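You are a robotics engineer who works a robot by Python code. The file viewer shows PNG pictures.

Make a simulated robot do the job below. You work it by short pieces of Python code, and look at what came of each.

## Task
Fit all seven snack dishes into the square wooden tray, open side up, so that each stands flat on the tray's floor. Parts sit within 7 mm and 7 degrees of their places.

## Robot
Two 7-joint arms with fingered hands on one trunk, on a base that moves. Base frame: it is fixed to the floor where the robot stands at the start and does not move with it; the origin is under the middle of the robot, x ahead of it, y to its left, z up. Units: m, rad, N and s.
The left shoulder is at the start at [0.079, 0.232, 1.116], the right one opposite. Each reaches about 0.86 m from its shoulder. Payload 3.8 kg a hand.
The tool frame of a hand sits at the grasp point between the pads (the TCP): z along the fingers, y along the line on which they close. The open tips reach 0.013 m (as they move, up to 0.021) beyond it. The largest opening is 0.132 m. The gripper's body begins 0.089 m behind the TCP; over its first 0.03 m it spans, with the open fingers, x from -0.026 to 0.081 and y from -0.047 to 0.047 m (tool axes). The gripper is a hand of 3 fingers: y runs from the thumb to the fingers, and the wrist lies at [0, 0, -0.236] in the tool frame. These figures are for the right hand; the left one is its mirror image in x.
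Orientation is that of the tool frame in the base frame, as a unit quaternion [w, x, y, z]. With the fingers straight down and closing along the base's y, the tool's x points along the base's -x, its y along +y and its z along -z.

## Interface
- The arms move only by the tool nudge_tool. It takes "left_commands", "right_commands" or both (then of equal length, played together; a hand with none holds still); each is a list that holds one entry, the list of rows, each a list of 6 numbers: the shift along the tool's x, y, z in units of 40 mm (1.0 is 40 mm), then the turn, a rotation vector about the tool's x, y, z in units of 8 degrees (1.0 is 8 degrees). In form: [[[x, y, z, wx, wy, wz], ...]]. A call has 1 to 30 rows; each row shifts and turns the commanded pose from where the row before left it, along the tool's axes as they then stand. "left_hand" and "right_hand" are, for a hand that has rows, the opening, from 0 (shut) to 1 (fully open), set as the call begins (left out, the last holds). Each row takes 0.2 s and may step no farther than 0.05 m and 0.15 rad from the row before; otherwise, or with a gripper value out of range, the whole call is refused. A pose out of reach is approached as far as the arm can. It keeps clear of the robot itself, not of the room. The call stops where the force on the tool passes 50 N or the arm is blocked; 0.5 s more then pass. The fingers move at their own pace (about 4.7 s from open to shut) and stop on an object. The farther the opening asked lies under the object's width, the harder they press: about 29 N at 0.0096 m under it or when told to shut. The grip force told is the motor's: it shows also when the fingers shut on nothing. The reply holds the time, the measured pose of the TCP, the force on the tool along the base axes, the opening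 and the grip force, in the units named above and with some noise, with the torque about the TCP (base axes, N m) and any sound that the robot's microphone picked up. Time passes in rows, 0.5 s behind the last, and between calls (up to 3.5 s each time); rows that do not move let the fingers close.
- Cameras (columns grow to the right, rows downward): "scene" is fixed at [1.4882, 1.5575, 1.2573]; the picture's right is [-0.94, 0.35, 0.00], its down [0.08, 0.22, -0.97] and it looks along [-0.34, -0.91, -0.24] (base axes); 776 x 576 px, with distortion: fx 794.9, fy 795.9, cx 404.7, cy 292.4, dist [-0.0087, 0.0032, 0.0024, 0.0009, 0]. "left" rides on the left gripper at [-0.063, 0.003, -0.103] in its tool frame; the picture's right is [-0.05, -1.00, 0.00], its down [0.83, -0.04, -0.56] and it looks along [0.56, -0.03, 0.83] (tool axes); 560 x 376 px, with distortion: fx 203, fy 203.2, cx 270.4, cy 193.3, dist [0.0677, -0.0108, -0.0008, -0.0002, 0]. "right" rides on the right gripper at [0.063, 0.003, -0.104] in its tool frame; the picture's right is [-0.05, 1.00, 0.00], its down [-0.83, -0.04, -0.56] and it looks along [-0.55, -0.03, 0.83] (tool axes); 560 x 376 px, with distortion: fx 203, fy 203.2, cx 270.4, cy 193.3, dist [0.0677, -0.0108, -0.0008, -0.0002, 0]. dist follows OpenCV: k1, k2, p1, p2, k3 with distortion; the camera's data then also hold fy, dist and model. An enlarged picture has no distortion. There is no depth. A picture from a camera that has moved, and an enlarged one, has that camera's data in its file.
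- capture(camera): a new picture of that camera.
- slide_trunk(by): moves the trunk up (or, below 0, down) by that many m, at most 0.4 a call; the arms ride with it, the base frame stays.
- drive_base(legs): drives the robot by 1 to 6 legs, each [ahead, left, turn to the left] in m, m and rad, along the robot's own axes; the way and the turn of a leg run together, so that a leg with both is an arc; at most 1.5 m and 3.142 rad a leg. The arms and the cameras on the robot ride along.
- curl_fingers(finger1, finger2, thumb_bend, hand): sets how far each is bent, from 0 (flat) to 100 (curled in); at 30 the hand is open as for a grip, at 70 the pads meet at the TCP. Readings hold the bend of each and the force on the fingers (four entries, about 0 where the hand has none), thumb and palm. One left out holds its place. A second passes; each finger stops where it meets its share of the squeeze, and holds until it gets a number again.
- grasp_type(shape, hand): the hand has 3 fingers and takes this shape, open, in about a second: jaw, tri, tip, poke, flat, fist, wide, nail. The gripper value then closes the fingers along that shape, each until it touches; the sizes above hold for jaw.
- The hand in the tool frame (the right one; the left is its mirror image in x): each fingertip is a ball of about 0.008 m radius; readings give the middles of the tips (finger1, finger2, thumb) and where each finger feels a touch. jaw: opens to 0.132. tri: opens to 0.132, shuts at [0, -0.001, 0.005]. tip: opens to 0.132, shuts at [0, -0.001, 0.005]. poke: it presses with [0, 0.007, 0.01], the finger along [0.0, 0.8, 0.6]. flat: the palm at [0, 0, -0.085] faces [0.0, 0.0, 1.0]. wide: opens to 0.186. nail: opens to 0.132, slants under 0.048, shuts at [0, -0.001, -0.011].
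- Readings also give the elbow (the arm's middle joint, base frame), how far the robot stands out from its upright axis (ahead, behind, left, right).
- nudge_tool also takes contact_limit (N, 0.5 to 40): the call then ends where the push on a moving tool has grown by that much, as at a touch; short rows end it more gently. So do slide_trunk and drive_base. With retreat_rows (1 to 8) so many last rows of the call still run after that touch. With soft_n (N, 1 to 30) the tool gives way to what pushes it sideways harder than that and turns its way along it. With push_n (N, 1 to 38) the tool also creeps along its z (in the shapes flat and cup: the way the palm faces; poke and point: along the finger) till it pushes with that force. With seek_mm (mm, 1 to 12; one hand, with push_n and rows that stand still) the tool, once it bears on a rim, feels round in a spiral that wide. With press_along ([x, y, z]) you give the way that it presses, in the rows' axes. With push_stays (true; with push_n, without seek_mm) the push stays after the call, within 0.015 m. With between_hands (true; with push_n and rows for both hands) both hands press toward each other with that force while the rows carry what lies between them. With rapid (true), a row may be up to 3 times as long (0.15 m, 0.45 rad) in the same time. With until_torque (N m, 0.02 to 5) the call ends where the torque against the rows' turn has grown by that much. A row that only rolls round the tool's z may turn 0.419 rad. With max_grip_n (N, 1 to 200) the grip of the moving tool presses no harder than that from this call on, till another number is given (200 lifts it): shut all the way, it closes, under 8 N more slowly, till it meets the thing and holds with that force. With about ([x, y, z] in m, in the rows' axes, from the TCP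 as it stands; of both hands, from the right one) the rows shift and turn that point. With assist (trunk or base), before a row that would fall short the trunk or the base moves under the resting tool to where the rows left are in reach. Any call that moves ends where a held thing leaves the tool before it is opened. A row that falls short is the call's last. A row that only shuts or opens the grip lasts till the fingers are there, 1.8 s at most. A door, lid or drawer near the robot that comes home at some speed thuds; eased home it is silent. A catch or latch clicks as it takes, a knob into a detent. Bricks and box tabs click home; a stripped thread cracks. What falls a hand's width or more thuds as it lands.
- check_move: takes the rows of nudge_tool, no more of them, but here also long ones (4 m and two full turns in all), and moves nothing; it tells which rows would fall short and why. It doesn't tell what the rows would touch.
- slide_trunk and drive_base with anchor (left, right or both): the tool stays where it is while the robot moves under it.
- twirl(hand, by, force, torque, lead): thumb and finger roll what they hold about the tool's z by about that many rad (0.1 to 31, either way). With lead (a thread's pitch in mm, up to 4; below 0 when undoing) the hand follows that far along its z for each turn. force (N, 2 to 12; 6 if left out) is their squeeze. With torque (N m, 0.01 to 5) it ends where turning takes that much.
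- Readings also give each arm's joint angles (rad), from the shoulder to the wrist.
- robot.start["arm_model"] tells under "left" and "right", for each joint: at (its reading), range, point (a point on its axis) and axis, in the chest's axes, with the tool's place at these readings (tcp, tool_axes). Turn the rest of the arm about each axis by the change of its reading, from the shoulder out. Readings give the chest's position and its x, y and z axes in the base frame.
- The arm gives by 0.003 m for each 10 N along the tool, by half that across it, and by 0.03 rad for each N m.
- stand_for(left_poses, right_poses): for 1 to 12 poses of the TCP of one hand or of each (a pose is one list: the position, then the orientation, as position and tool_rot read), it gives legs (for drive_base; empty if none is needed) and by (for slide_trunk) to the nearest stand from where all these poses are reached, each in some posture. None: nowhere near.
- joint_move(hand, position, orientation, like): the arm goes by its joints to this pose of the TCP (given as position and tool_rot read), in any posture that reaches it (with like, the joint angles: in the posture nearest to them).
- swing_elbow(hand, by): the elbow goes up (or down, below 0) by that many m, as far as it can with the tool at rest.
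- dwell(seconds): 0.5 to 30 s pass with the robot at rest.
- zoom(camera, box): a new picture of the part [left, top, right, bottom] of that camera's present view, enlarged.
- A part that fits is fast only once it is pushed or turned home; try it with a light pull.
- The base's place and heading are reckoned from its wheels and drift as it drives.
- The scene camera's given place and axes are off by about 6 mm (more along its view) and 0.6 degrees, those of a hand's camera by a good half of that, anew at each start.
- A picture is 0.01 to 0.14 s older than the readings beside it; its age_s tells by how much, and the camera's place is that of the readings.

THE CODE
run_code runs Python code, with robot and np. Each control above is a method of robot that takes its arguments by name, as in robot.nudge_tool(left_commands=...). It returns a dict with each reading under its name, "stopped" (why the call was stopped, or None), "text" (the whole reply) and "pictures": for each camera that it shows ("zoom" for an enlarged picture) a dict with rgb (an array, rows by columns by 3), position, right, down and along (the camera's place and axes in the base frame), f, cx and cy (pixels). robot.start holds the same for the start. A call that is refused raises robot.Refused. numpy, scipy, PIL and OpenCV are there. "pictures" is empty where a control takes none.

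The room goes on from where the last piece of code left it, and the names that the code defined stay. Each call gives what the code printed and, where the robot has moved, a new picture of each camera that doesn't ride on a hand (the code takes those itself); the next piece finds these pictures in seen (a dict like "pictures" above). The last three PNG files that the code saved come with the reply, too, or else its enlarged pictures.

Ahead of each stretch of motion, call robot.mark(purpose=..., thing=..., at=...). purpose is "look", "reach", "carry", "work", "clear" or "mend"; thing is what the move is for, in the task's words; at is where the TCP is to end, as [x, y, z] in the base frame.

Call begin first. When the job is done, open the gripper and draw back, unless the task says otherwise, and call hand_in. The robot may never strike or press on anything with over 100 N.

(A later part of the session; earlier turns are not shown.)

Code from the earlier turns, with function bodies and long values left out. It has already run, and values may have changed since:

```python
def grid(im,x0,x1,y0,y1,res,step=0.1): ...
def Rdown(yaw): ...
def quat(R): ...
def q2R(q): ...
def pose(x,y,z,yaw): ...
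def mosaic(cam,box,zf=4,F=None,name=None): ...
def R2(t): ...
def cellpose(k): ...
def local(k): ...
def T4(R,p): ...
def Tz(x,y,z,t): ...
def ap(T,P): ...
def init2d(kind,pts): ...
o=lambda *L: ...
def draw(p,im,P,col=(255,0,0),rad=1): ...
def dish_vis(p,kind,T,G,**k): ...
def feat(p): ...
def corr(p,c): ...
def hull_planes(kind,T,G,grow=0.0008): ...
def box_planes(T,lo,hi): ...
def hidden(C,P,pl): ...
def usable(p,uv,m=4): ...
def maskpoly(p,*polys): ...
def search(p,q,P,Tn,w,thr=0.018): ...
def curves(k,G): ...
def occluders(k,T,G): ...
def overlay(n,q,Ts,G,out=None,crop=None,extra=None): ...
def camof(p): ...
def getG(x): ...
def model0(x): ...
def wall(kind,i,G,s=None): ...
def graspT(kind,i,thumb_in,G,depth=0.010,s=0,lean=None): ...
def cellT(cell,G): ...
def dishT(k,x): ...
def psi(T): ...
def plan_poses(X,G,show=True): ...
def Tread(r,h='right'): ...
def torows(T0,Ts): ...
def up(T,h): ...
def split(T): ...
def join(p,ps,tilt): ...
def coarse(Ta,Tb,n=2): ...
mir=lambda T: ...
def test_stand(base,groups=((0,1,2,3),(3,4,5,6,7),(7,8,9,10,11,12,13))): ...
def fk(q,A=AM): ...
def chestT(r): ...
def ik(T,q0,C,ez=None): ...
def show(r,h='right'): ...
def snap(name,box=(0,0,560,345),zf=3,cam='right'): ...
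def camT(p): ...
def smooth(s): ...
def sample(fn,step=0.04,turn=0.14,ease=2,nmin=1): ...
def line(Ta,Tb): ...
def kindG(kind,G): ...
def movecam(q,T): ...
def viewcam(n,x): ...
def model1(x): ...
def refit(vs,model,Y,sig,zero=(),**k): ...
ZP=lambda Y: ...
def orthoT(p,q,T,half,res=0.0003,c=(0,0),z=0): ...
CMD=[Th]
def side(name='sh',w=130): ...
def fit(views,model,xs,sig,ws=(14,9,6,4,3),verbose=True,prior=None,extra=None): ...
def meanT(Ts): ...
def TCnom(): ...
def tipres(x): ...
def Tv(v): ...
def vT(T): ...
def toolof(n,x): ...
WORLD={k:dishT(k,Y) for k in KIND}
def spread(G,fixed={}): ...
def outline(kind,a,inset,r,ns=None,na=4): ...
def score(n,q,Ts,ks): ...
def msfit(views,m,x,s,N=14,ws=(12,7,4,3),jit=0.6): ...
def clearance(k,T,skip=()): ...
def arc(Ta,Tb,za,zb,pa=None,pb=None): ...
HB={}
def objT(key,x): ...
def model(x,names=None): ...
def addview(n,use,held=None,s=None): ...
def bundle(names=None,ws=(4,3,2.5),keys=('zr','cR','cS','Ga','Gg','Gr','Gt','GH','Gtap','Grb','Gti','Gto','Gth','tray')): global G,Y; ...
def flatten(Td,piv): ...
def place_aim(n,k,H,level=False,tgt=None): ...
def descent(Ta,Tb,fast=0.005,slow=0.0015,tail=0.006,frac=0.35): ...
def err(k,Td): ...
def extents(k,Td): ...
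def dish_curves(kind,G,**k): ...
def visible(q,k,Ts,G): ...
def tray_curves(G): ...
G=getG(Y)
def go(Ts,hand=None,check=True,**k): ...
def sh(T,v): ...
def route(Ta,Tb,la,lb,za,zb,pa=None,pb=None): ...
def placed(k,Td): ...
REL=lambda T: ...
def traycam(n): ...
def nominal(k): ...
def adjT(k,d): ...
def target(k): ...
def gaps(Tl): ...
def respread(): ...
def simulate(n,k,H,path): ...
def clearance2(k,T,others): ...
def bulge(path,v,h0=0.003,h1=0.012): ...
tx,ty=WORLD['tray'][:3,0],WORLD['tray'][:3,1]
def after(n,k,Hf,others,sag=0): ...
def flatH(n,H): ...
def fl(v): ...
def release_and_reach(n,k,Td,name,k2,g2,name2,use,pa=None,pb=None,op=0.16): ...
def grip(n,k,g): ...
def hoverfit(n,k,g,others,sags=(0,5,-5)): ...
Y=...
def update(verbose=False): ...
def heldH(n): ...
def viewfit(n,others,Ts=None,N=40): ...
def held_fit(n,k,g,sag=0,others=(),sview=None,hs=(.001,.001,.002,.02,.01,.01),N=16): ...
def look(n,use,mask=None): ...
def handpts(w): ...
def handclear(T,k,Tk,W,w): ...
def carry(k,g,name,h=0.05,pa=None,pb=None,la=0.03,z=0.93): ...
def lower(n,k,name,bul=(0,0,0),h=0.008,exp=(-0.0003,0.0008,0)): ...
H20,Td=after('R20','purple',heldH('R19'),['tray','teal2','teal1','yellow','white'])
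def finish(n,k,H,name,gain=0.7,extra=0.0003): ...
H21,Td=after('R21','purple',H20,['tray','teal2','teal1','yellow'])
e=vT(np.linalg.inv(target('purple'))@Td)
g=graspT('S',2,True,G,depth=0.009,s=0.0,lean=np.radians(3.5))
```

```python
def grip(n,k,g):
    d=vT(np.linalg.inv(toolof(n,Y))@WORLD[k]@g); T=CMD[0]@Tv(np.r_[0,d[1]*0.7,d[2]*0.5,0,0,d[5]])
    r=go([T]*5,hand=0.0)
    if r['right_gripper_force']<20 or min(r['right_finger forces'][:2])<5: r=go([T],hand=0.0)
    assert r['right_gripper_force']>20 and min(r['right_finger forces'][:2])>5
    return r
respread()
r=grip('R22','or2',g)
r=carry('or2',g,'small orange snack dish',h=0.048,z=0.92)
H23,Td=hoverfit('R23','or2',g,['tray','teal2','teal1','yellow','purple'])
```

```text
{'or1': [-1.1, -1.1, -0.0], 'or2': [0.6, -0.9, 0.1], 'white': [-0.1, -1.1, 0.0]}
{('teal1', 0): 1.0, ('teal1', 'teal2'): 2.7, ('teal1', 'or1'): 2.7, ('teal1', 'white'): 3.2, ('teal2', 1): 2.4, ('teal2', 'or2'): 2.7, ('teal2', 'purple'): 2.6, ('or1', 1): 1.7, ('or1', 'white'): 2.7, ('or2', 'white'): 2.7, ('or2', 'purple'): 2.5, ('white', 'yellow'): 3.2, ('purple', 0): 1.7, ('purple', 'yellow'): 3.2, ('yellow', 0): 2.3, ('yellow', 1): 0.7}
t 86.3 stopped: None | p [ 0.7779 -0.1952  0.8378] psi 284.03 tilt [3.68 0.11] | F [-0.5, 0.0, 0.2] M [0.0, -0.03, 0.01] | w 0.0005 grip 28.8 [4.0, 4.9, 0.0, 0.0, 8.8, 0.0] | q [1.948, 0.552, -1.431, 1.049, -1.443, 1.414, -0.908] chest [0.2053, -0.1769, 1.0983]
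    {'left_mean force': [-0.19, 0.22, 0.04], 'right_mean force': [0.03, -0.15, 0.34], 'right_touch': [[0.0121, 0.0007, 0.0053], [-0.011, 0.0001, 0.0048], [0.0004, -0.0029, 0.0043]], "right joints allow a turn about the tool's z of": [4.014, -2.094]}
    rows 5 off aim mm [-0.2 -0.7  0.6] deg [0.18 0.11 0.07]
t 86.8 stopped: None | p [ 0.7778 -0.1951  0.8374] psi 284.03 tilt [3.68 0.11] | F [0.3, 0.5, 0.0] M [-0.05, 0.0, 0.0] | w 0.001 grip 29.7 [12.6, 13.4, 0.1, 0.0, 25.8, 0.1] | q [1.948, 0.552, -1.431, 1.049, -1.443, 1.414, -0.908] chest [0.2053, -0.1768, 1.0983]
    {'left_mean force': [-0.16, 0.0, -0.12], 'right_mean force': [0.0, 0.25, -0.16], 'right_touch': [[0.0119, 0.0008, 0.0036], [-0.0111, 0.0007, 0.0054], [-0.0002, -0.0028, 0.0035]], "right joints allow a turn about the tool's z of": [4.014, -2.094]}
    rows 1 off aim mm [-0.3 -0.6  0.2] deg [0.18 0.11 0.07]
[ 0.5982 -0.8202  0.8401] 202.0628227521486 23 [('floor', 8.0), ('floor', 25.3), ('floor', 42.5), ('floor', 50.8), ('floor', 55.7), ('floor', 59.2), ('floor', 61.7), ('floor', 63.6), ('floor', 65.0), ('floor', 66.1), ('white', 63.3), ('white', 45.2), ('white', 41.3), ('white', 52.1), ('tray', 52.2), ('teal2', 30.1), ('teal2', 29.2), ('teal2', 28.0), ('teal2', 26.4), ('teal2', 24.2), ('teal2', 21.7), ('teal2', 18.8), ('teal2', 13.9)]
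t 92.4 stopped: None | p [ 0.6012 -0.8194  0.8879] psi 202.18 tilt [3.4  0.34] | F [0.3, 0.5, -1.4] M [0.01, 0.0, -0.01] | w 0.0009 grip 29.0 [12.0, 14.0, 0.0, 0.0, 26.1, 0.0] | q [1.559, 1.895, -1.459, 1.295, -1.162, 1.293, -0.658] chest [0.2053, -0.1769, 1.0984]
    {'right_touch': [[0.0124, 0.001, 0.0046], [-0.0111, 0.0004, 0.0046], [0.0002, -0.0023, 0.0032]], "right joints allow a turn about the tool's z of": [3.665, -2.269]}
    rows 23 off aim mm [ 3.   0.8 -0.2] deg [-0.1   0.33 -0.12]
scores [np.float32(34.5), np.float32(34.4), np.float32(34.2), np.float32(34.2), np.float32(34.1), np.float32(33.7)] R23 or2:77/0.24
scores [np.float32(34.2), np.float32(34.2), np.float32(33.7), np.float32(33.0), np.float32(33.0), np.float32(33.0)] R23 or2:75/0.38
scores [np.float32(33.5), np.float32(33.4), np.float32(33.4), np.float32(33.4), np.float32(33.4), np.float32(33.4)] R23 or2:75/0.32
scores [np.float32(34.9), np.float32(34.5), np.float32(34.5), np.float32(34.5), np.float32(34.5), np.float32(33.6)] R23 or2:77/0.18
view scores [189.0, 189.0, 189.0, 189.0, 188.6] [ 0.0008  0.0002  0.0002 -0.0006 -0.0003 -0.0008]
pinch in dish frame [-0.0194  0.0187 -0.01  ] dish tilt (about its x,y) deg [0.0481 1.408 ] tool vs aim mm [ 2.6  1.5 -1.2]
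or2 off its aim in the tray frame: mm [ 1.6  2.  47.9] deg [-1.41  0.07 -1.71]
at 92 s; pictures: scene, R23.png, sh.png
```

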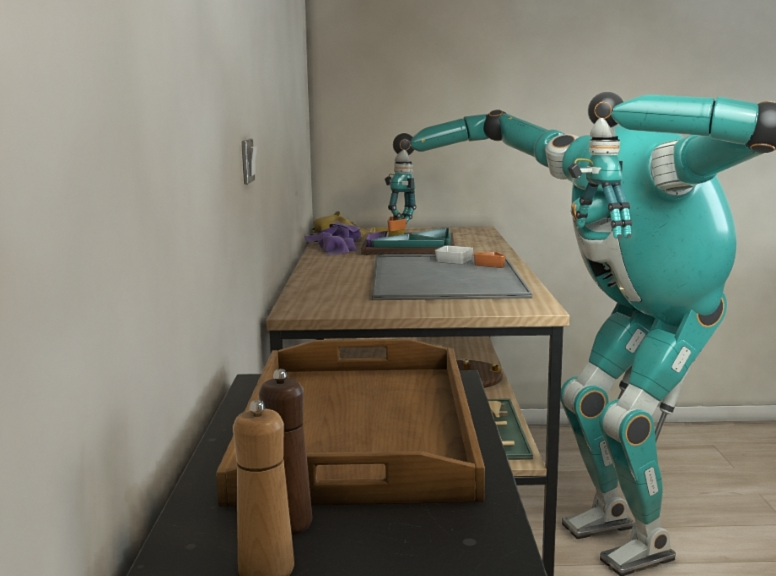

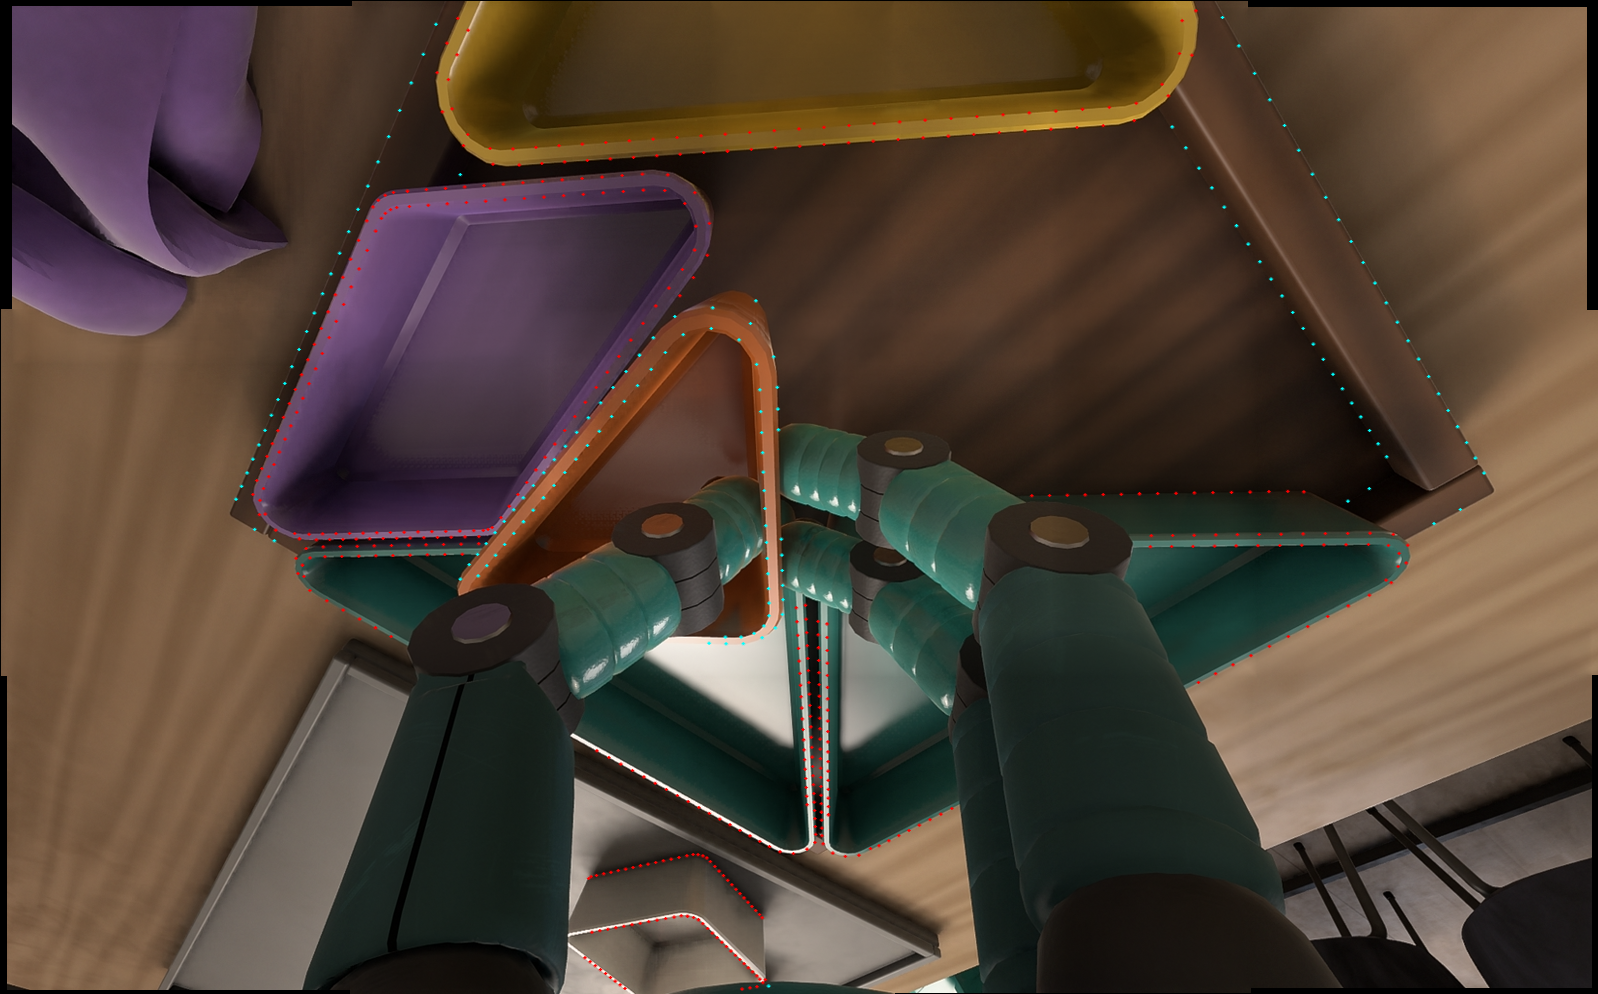

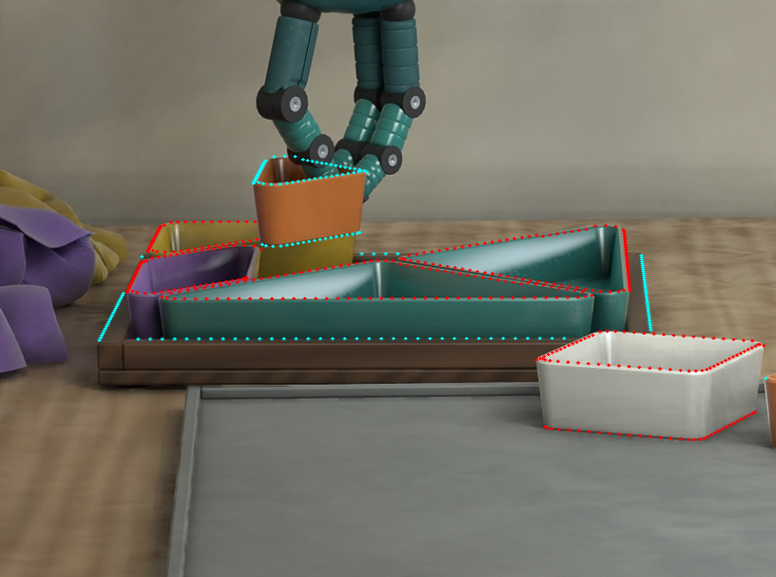

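```python
update()
r=lower('R23','or2','small orange snack dish',bul=-tx*0.0005-ty*0.001,exp=(0,0.3e-3,0))
H24,Td=after('R24','or2',heldH('R23'),['tray','teal2','teal1','yellow','purple'])
```

```text
R21 purple:122/0.39 tray:2/0.81 teal2:115/0.38 teal1:101/0.19 yellow:61/0.35
R22 or2:88/0.14 white:8/0.37
R23 or2:78/0.16 tray:76/0.41 teal2:95/0.33 teal1:110/0.47 yellow:70/0.39 purple:133/0.58
S23 or2:60/0.85 tray:96/0.28 teal1:96/0.39 teal2:95/0.40 purple:59/0.29 yellow:45/0.34
zr 0.8415 [0.0005]
zp 0.8444 [0.0005]
cR [ 0.      0.0011 -0.0037 -0.0008 -0.0044  0.0051] [0.0002 0.0003 0.0004 0.0003 0.0005 0.0006]
Ga 0.065 [0.0001]
Gg 0.001 [0.]
Gti 0.1292 [0.0001]
tray [ 0.584  -0.7916  0.8242 -0.4025] [0.0002 0.0002 0.0005 0.0007]
teal1 from its cell mm [-1.5 -0.9] deg -0.09
teal2 from its cell mm [ 0.  -0.3] deg 0.43
purple from its cell mm [1.  0.3] deg 0.45
yellow from its cell mm [ 0.8 -1.9] deg 0.02
{'or1': [-0.9, -1.0, -0.0], 'or2': [0.8, -0.9, 0.1], 'white': [0.1, -1.1, 0.0]}
{('teal1', 0): 1.1, ('teal1', 'teal2'): 2.8, ('teal1', 'or1'): 2.6, ('teal1', 'white'): 3.1, ('teal2', 1): 2.2, ('teal2', 'or2'): 2.7, ('teal2', 'purple'): 2.6, ('or1', 1): 1.6, ('or1', 'white'): 2.6, ('or2', 'white'): 2.6, ('or2', 'purple'): 2.4, ('white', 'yellow'): 3.1, ('purple', 0): 1.4, ('purple', 'yellow'): 3.0, ('yellow', 0): 1.9, ('yellow', 1): 0.7}
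move mm [ -2.   -2.  -48.2] turn deg [ 0.41 -0.58 -1.62]
height, rail, dishes [(36, 62.8, 9.8), (31, 64.3, 5.6), (26, 65.0, 6.7), (22, 65.0, 6.5), (17, 65.0, 6.0), (12, 65.0, 5.4), (8, 65.0, 4.8), (3, 65.0, 4.2), (0, 65.0, 3.9)]
t 94.7 stopped: None | p [ 0.5995 -0.821   0.8488] psi 203.74 tilt [ 4.11 -0.63] | F [-0.4, -0.5, -0.9] M [0.01, 0.06, -0.04] | w 0.0009 grip 29.2 [12.0, 14.2, 0.0, 0.1, 26.1, 0.1] | q [1.485, 1.862, -1.499, 1.279, -1.103, 1.187, -0.723] chest [0.2053, -0.1769, 1.0984]
    {'right_touch': [[0.0114, 0.0005, 0.0041], [-0.0109, 0.0005, 0.005], [-0.0001, -0.0026, 0.0023]], "right joints allow a turn about the tool's z of": [3.665, -2.269]}
    rows 9 off aim mm [2.8 1.2 0.9] deg [ 0.19 -0.15 -0.06]
scores [np.float32(34.8), np.float32(34.8), np.float32(34.3), np.float32(34.3), np.float32(34.3), np.float32(34.3)] R24 or2:77/0.12
view scores [195.3, 195.2, 195.2, 195.2, 195.2] [ 0.001   0.0007 -0.0001 -0.0006 -0.0017  0.0004]
pinch in dish frame [-0.0196  0.0188 -0.0098] dish tilt (about its x,y) deg [-0.0414 -0.3225] tool vs aim mm [ 3.1  2.1 -0.2]
or2 off its aim in the tray frame: mm [0.5 0.8 9.1] deg [ 0.33 -0.04 -0.18]
   rim min [  7.5 -46.9  27.9] max [65.4 46.7 28.4]
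   bottom min [ 11.6 -42.5  -4.1] max [61.3 42.6 -3.6]
at 95 s; pictures: scene, R24.png, sh.png
```

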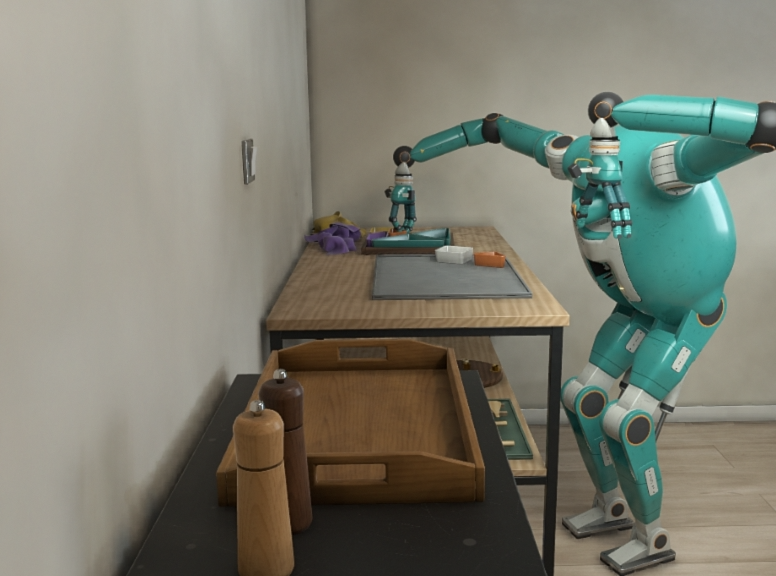

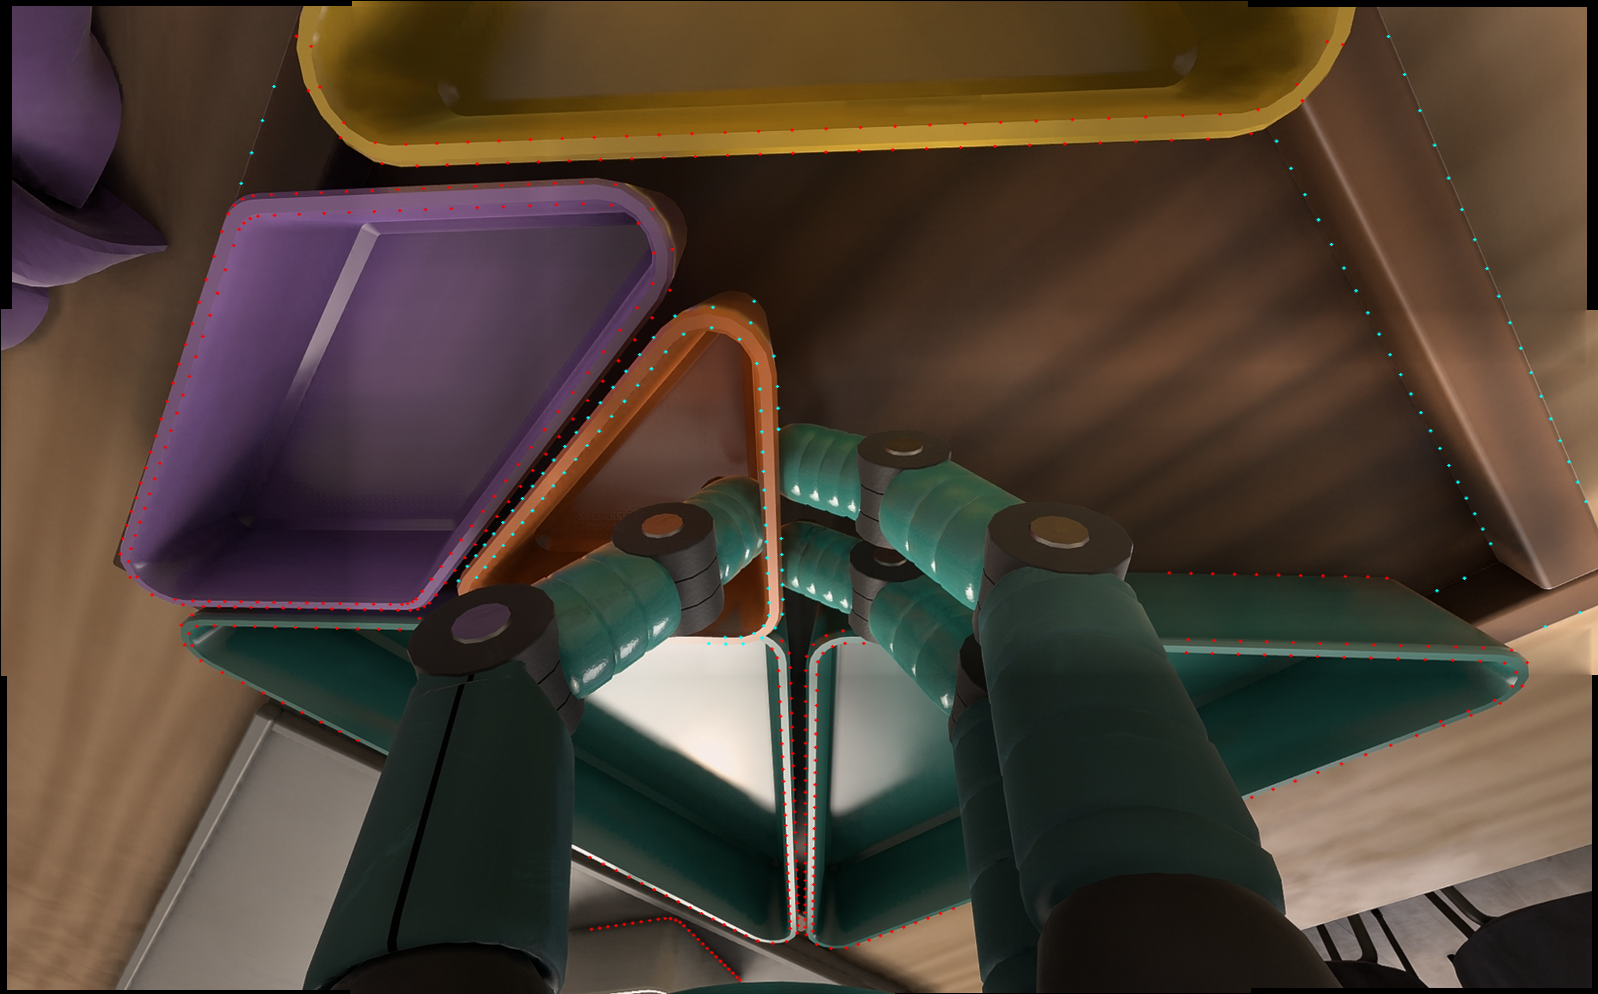

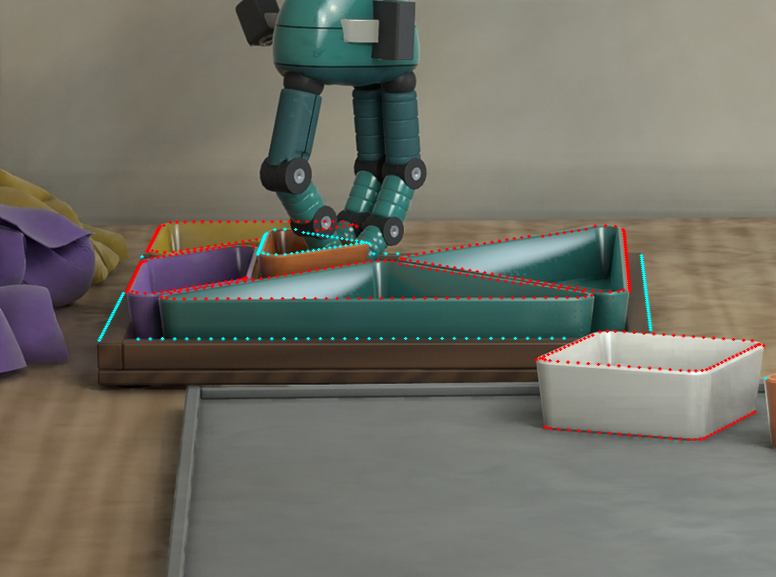

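```python
r=finish('R24','or2',H24,'small orange snack dish',gain=0.6)
H25,Td=after('R25','or2',H24,['tray','teal2','teal1','yellow','purple'])
e=vT(np.linalg.inv(target('or2'))@Td); assert np.linalg.norm(e[:3])<0.0016 and np.linalg.norm(e[3:])<0.025
g=graspT('Q',2,True,G,depth=0.009,s=-0.004,lean=np.radians(5))
r=release_and_reach('R25','or2',Td,'small orange snack dish','white',g,'white square snack dish',['or2','purple','tray','teal2','teal1','yellow'],op=0.125)
look('R26',['white','or1']); side()
```

```text
move mm [-0.8 -0.6 -9. ] turn deg [ 0.29 -0.22 -0.16]
t 96.0 stopped: None | p [ 0.5973 -0.8211  0.8394] psi 203.59 tilt [ 4.17 -0.54] | F [-0.1, 0.0, 0.5] M [-0.03, 0.01, -0.04] | w 0.001 grip 28.6 [12.3, 14.9, 0.0, 0.0, 27.0, 0.0] | q [1.466, 1.857, -1.508, 1.279, -1.091, 1.161, -0.731] chest [0.2052, -0.1769, 1.0984]
    {'right_touch': [[0.0116, 0.0005, 0.004], [-0.0108, 0.0007, 0.0049], [0.0003, -0.003, 0.0034]], "right joints allow a turn about the tool's z of": [3.665, -2.269]}
    rows 5 off aim mm [1.1 1.5 0.8] deg [-0.04  0.17  0.25]
scores [np.float32(36.6), np.float32(36.5), np.float32(36.1), np.float32(36.1), np.float32(36.1), np.float32(36.1)] R25 or2:78/0.23
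view scores [197.2, 197.2, 197.2, 197.2, 197.2] [ 0.0002  0.0003  0.0005  0.0007 -0.001  -0.0007]
pinch in dish frame [-0.0209  0.0188 -0.0093] dish tilt (about its x,y) deg [0.181  0.0398] tool vs aim mm [ 1.4  1.  -0.2]
or2 off its aim in the tray frame: mm [-0.7 -0.2 -0.8] deg [-0.04  0.18 -0.41]
   rim min [  6.3 -48.   18.1] max [64.3 45.7 18.3]
   bottom min [ 10.2 -43.7 -13.9] max [ 60.1  41.4 -13.7]
t 97.8 stopped: None | p [ 0.5968 -0.8216  0.8401] psi 203.59 tilt [ 4.17 -0.54] | F [-0.6, -0.6, 0.7] M [0.0, -0.03, 0.01] | w 0.0156 grip 0.0 [0.0, 0.1, 0.0, 0.1, 0.0, 0.1] | q [1.466, 1.861, -1.506, 1.283, -1.093, 1.162, -0.731] chest [0.2053, -0.1768, 1.0984]
    {"right joints allow a turn about the tool's z of": [3.665, -2.269]}
    rows 3 off aim mm [0.6 1.  0.3] deg [-0.04  0.17  0.25]
t 101.0 stopped: None | p [ 0.5232 -0.5254  0.839 ] psi 224.41 tilt [ 5.19 -0.07] | F [-0.7, -0.3, 0.2] M [0.04, 0.01, -0.02] | w 0.0196 grip 0.0 [0.1, 0.1, 0.0, 0.1, 0.0, 0.1] | q [1.489, 1.936, -1.326, 2.375, -1.541, 1.084, 0.051] chest [0.2052, -0.1768, 1.0984]
    {"right joints allow a turn about the tool's z of": [2.967, -2.967]}
    rows 13 off aim mm [-2.3 -0.1  1.8] deg [ 0.19 -0.06  0.06]
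view scores [60.2, 60.2, 60.2, 60.2, 60.1] [ 0.0005 -0.0009 -0.001   0.0007 -0.0008  0.001 ]
tool vs aim [-0.0007  0.0004 -0.0013  0.0032  0.0006  0.0017]
at 101 s; pictures: scene, R25.png, R26.png, sh.png
```

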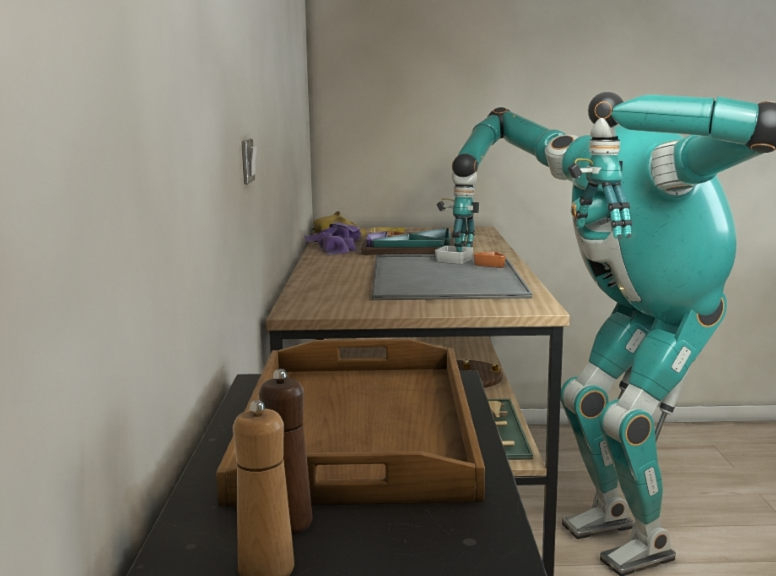

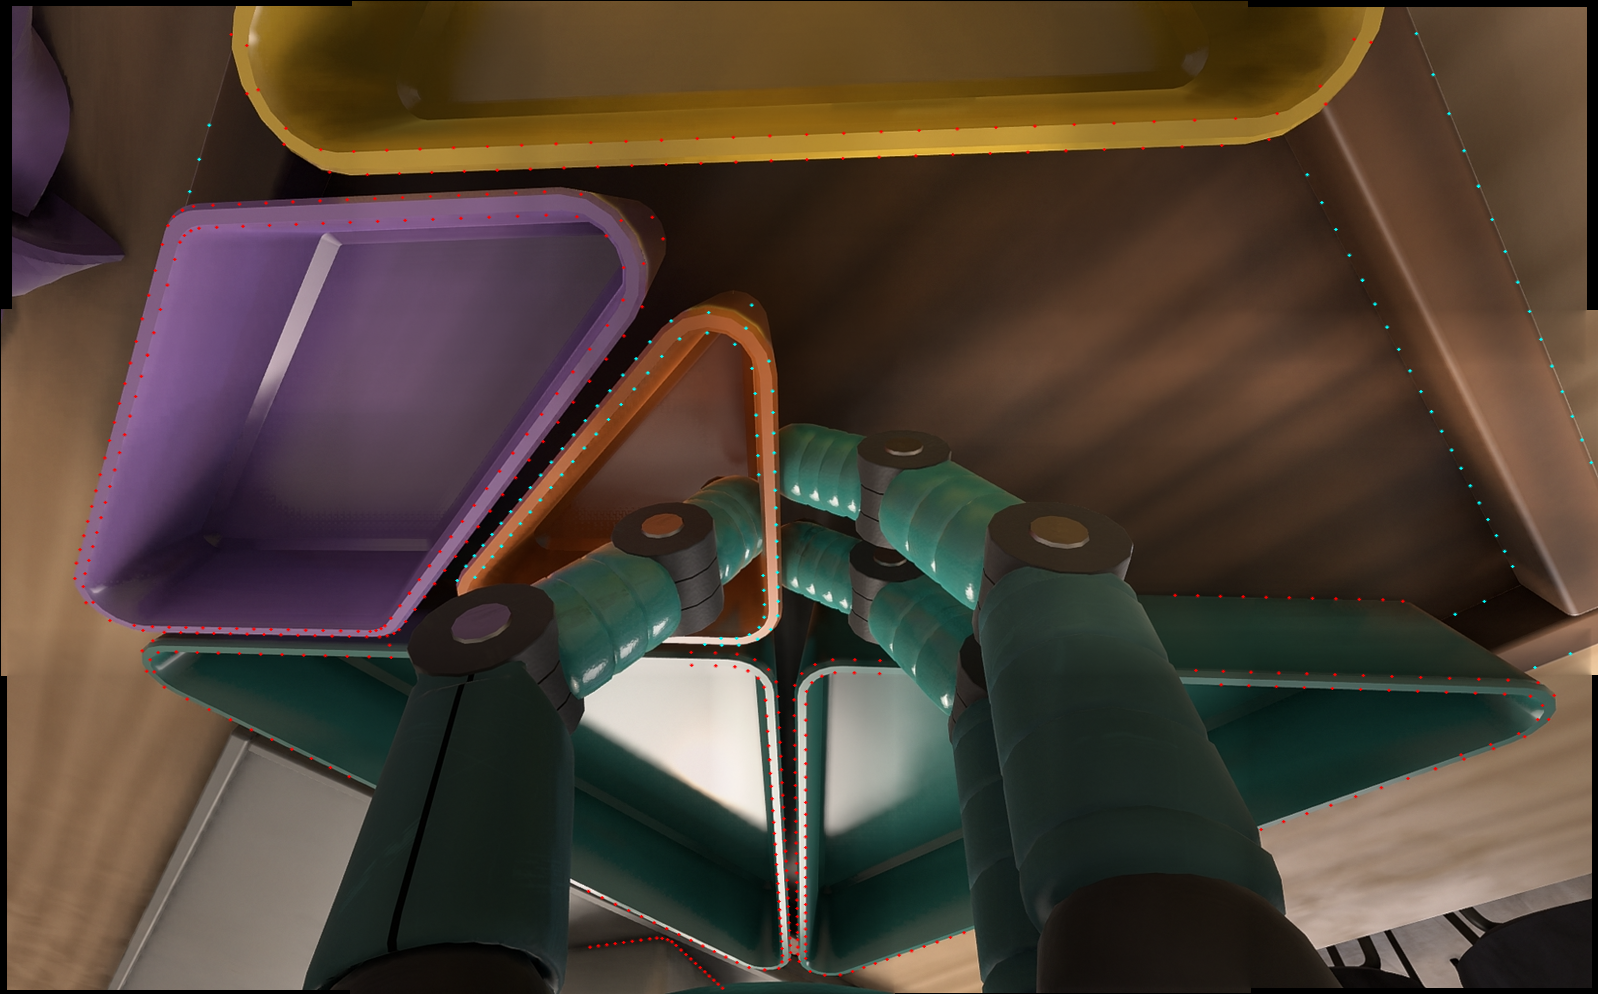

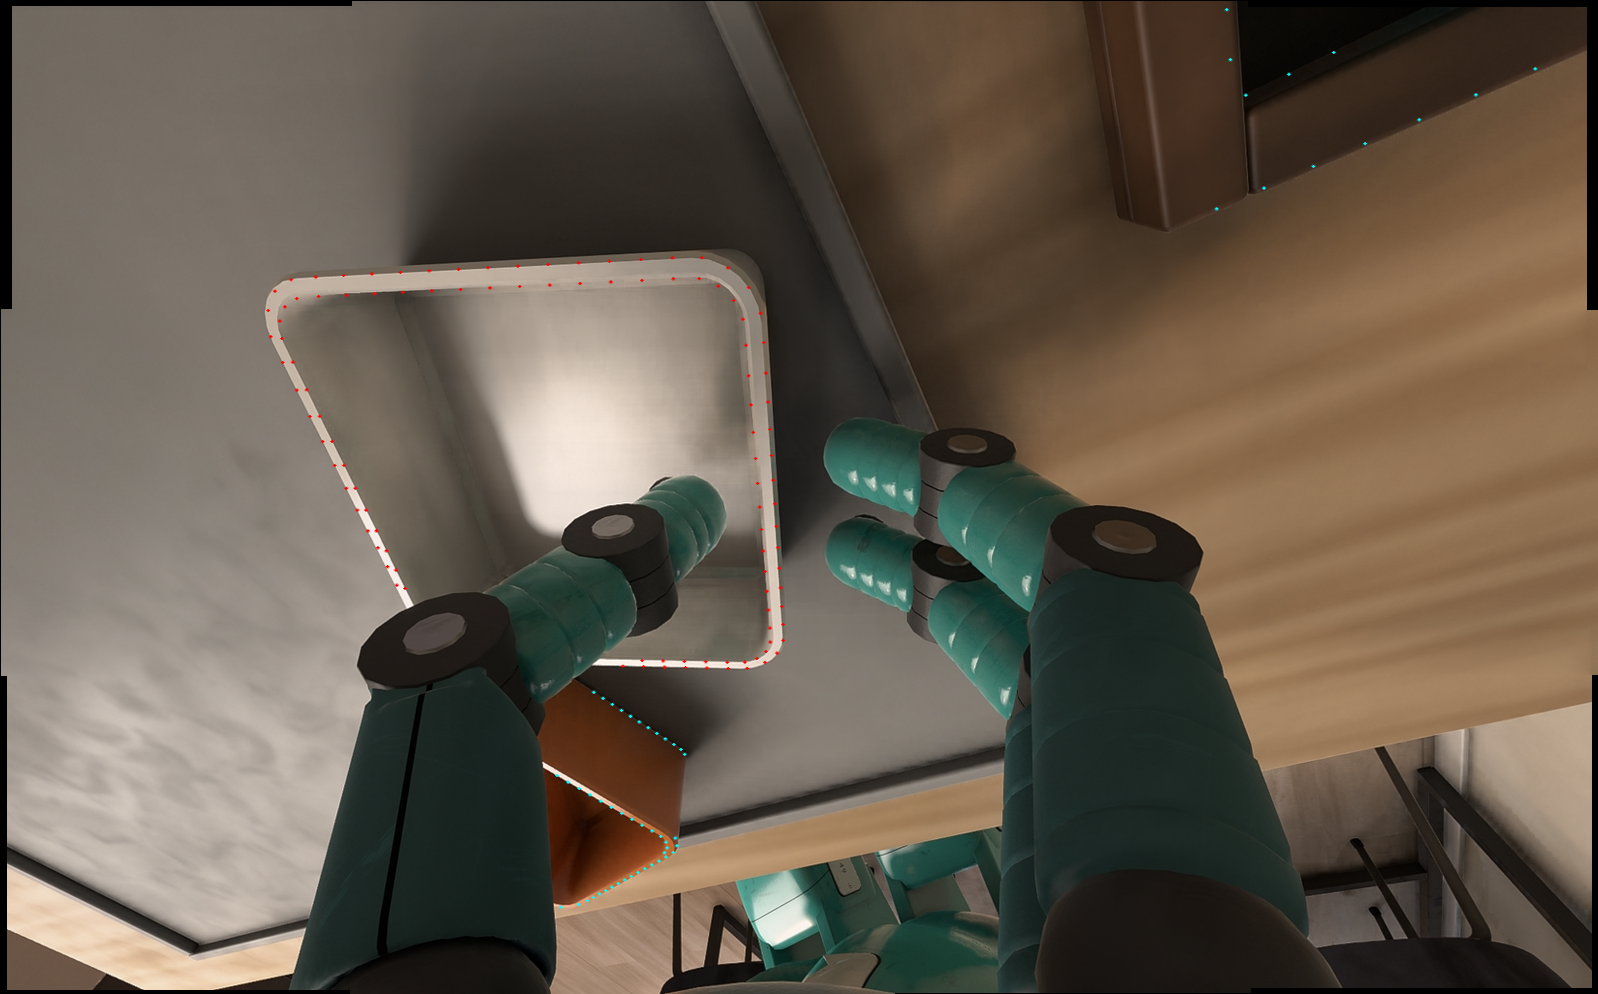

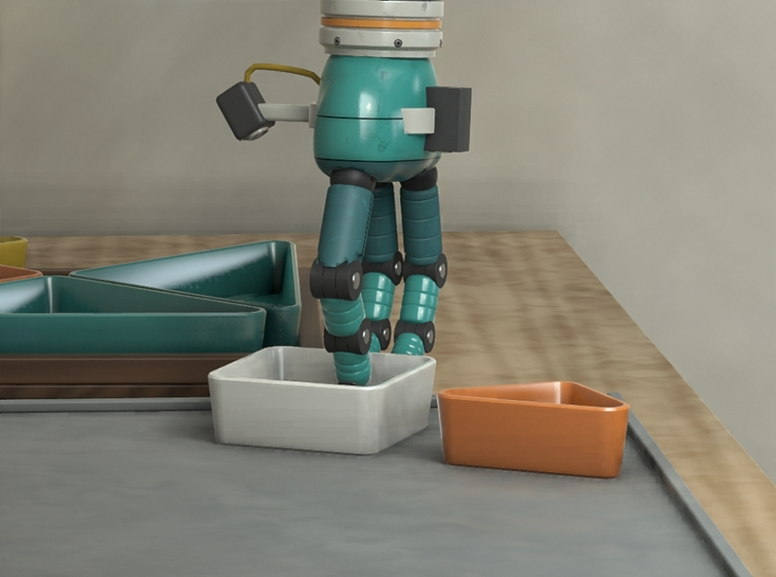

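```python
r=grip('R26','white',g)
r=carry('white',g,'white square snack dish',h=0.055,z=0.925,la=0.035)
H27,Td=hoverfit('R27','white',g,['tray','teal2','teal1','yellow','purple','or2'],sags=(0,-4,-8))
```

```text
t 102.5 stopped: None | p [ 0.5259 -0.5227  0.8374] psi 224.41 tilt [ 5.19 -0.07] | F [0.2, 0.0, -0.1] M [0.0, 0.03, 0.02] | w 0.0 grip 28.9 [13.1, 12.4, 0.0, 0.1, 25.5, 0.0] | q [1.491, 1.93, -1.325, 2.372, -1.543, 1.087, 0.054] chest [0.2054, -0.1768, 1.0984]
    {'left_mean force': [0.1, -0.18, 0.11], 'right_mean force': [-0.05, -0.08, 0.32], 'right_touch': [[0.0117, 0.0026, 0.0052], [-0.0116, 0.0032, 0.0044], [-0.0001, -0.0015, 0.0038]], "right joints allow a turn about the tool's z of": [2.967, -2.967]}
    rows 5 off aim mm [0.1 2.4 0.8] deg [ 0.19 -0.06  0.16]
[ 0.5165 -0.865   0.8401] 201.98038366342993 15 [('floor', 6.8), ('or1', 21.7), ('or1', 32.7), ('teal2', 43.3), ('teal2', 28.7), ('teal1', 32.6), ('teal2', 34.9), ('teal2', 36.1), ('teal1', 36.5), ('teal1', 36.1), ('teal1', 34.8), ('teal1', 32.5), ('teal1', 29.7), ('teal1', 26.3), ('teal1', 21.0)]
t 105.9 stopped: None | p [ 0.5162 -0.8634  0.8977] psi 201.97 tilt [4.96 0.39] | F [-0.2, 0.0, -1.7] M [-0.02, 0.08, 0.04] | w 0.0 grip 29.0 [14.1, 13.8, 0.1, 0.0, 27.9, 0.0] | q [1.524, 2.105, -1.569, 1.361, -1.033, 1.216, -0.862] chest [0.2082, -0.1768, 1.0991]
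    {'right_touch': [[0.0107, 0.0031, 0.0054], [-0.0118, 0.0028, 0.0054], [0.0, -0.0013, 0.0042]], "right joints allow a turn about the tool's z of": [3.84, -2.094]}
    rows 15 off aim mm [-0.3  1.6  2.6] deg [-0.04  0.39  0.01]
scores [np.float32(26.6), np.float32(26.6), np.float32(26.6), np.float32(26.6), np.float32(23.5), np.float32(20.1)] R27 white:75/0.33
scores [np.float32(28.4), np.float32(27.3), np.float32(27.2), np.float32(27.1), np.float32(26.5), np.float32(26.5)] R27 white:89/0.39
scores [np.float32(28.5), np.float32(28.5), np.float32(24.1), np.float32(22.8), np.float32(22.8), np.float32(22.7)] R27 white:88/0.27
scores [np.float32(28.5), np.float32(28.5), np.float32(28.5), np.float32(28.5), np.float32(28.5), np.float32(28.5)] R27 white:89/0.39
view scores [159.8, 159.8, 159.8, 159.8, 159.8] [ 0.0005 -0.0002  0.0007 -0.0003  0.0011 -0.0006]
pinch in dish frame [ 0.005   0.0439 -0.0091] dish tilt (about its x,y) deg [ 5.3934 -1.1317] tool vs aim mm [0.5 1.1 1.9]
white off its aim in the tray frame: mm [ 1.5  2.  53.4] deg [-3.05  4.59  0.77]
at 106 s; pictures: scene, R27.png, sh.png
```

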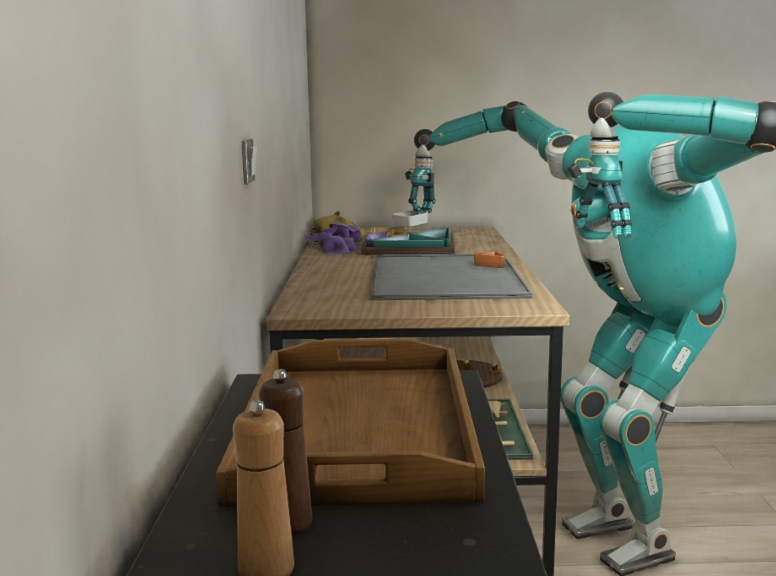

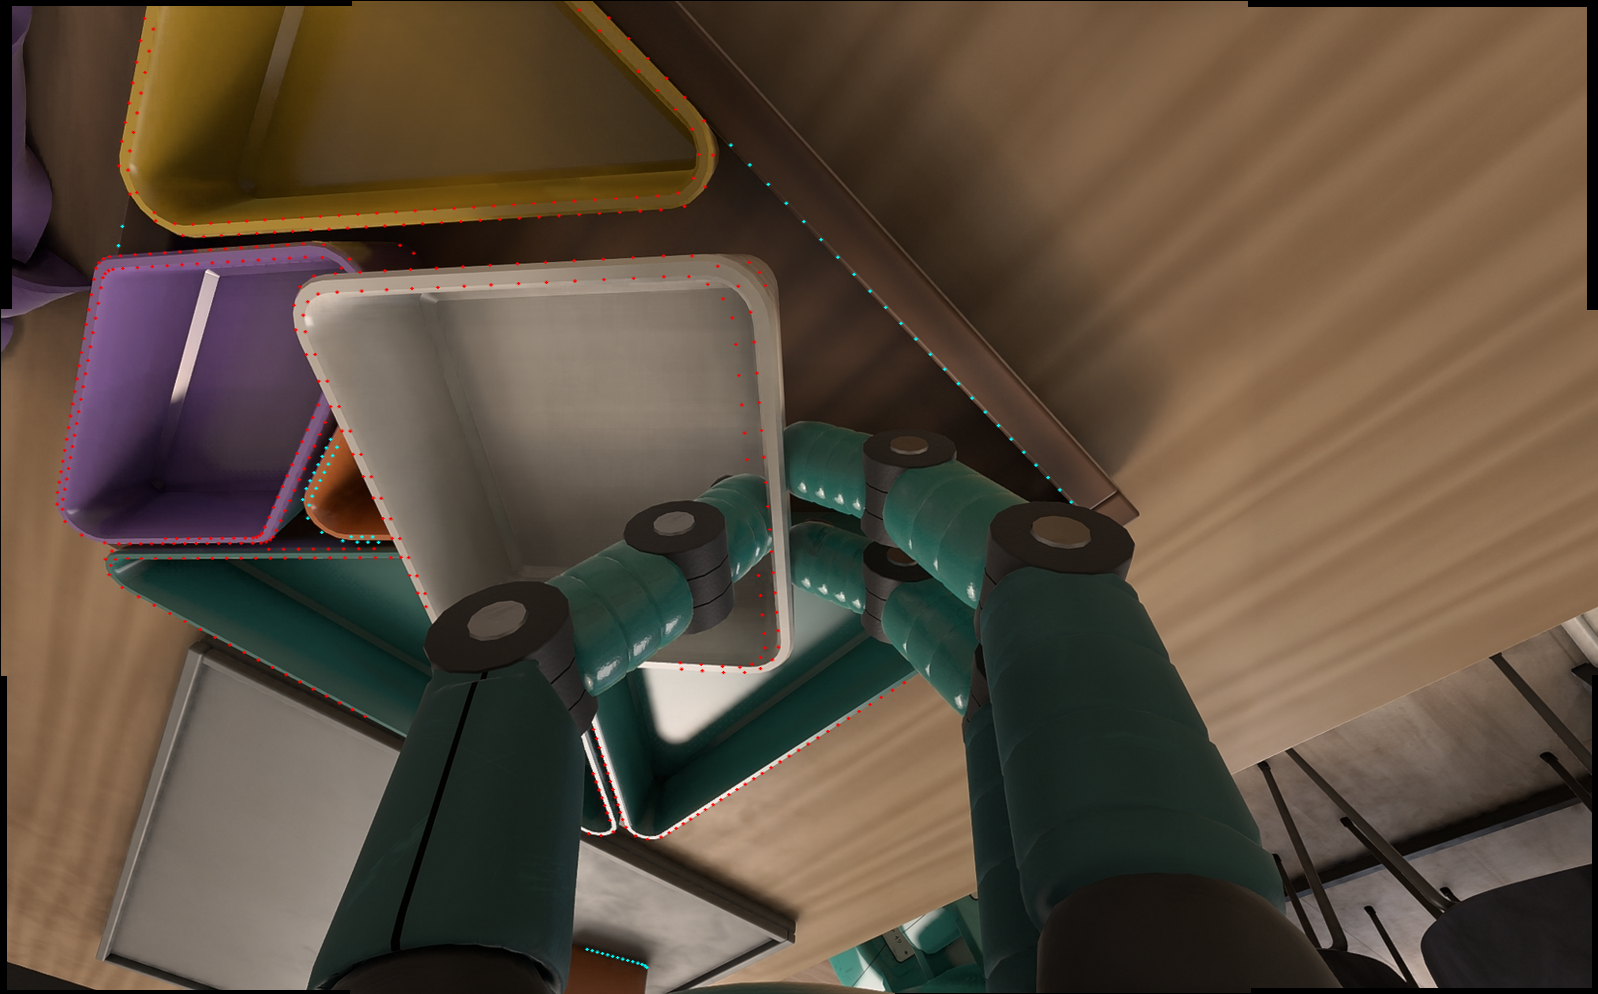

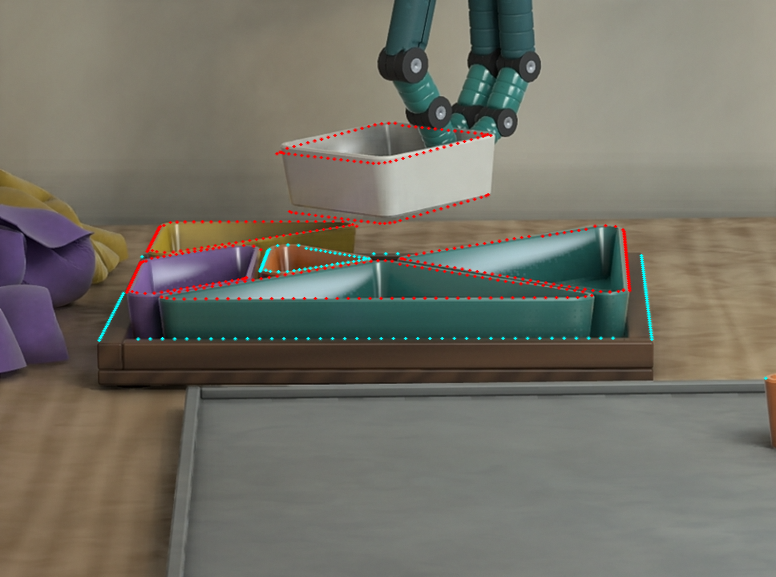

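```python
def refit_held(n,k,H0,N=40,s=(.0015,.0015,.002,.04,.02,.015)):
    global Y
    sv='S'+n[1:]; key='h_'+n; HB[key]=H0; Y[key]=np.zeros(6)
    Y=msfit({n:[k],sv:[k]},lambda x:model(x,[n,sv]),Y,{key:list(s)},N=N)
    V=model(Y,[n,sv])[1]; overlay(n,*V[n],G,out=n+'.png'); overlay(sv,*V[sv],G,out='sh.png'); Td=V[n][1][k]
    print('pinch',ap(np.linalg.inv(heldH(n)),[0,0,.004])); err(k,Td); return heldH(n),Td
Y=msfit({'R25':['or2'],'R27':['or2'],'S27':['or2']},lambda x:model(x,['R25','R27','S27']),Y,{'p_or2':[.0015,.0015,.015]},N=14,ws=(7,4,3))
H27,Td=refit_held('R27','white',Tv(np.r_[0,0.002,0,np.radians(-3),0,0])@np.linalg.inv(g))
update(); V=model(Y,['R27','S27'])[1]; overlay('R27',*V['R27'],G,out='R27.png'); err('white',V['R27'][1]['white'])
```

```text
scores [np.float32(69.2), np.float32(69.2), np.float32(69.2), np.float32(69.2), np.float32(69.1), np.float32(69.0)] R25 or2:78/0.16
R27 or2:24/0.43
S27 or2:55/0.29
scores [np.float32(62.2), np.float32(62.2), np.float32(62.1), np.float32(62.1), np.float32(62.1), np.float32(62.1)] R27 white:100/0.35
S27 white:100/0.80
pinch [ 0.005   0.041  -0.0091]
white off its aim in the tray frame: mm [-0.5 -0.4 55.2] deg [-1.73  3.02  0.55]
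R25 or2:78/0.14 purple:157/0.23 tray:41/0.20 teal2:104/0.23 teal1:129/0.29 yellow:64/0.20
R26 white:104/0.63 or1:44/0.48
R27 white:98/0.35 tray:26/0.50 teal2:60/0.38 teal1:43/0.12 yellow:91/0.23 purple:133/0.29 or2:24/0.33
S27 white:100/0.66 tray:102/0.28 teal1:97/0.43 teal2:96/0.49 or2:55/0.20 purple:60/0.32 yellow:65/0.48
zr 0.8416 [0.0004]
zp 0.8445 [0.0004]
cR [ 0.      0.0011 -0.0037 -0.0008 -0.0043  0.0051] [0.0002 0.0003 0.0004 0.0003 0.0004 0.0005]
Ga 0.065 [0.0001]
Gg 0.001 [0.]
Gti 0.1291 [0.0001]
tray [ 0.5839 -0.7915  0.8242 -0.4026] [0.0002 0.0002 0.0004 0.0006]
teal1 from its cell mm [-1.5 -1. ] deg -0.08
teal2 from its cell mm [ 0.1 -0.3] deg 0.43
or2 from its cell mm [ 0.2 -2.5] deg -0.31
purple from its cell mm [ 1.2 -0.2] deg 0.64
yellow from its cell mm [ 0.9 -2.1] deg 0.07
{'or1': [-1.7, -1.4, 0.0], 'white': [-0.7, -2.0, -0.0]}
{('teal1', 0): 1.0, ('teal1', 'teal2'): 2.8, ('teal1', 'or1'): 2.2, ('teal1', 'white'): 3.2, ('teal2', 1): 2.2, ('teal2', 'or2'): 3.1, ('teal2', 'purple'): 2.8, ('or1', 1): 1.2, ('or1', 'white'): 2.2, ('or2', 'white'): 2.2, ('or2', 'purple'): 2.9, ('white', 'yellow'): 3.2, ('purple', 0): 1.0, ('purple', 'yellow'): 2.4, ('yellow', 0): 1.7, ('yellow', 1): 0.5}
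white off its aim in the tray frame: mm [ 0.5  0.5 55.2] deg [-1.7   3.03  0.63]
at 106 s; pictures: sh.png, R27.png
```

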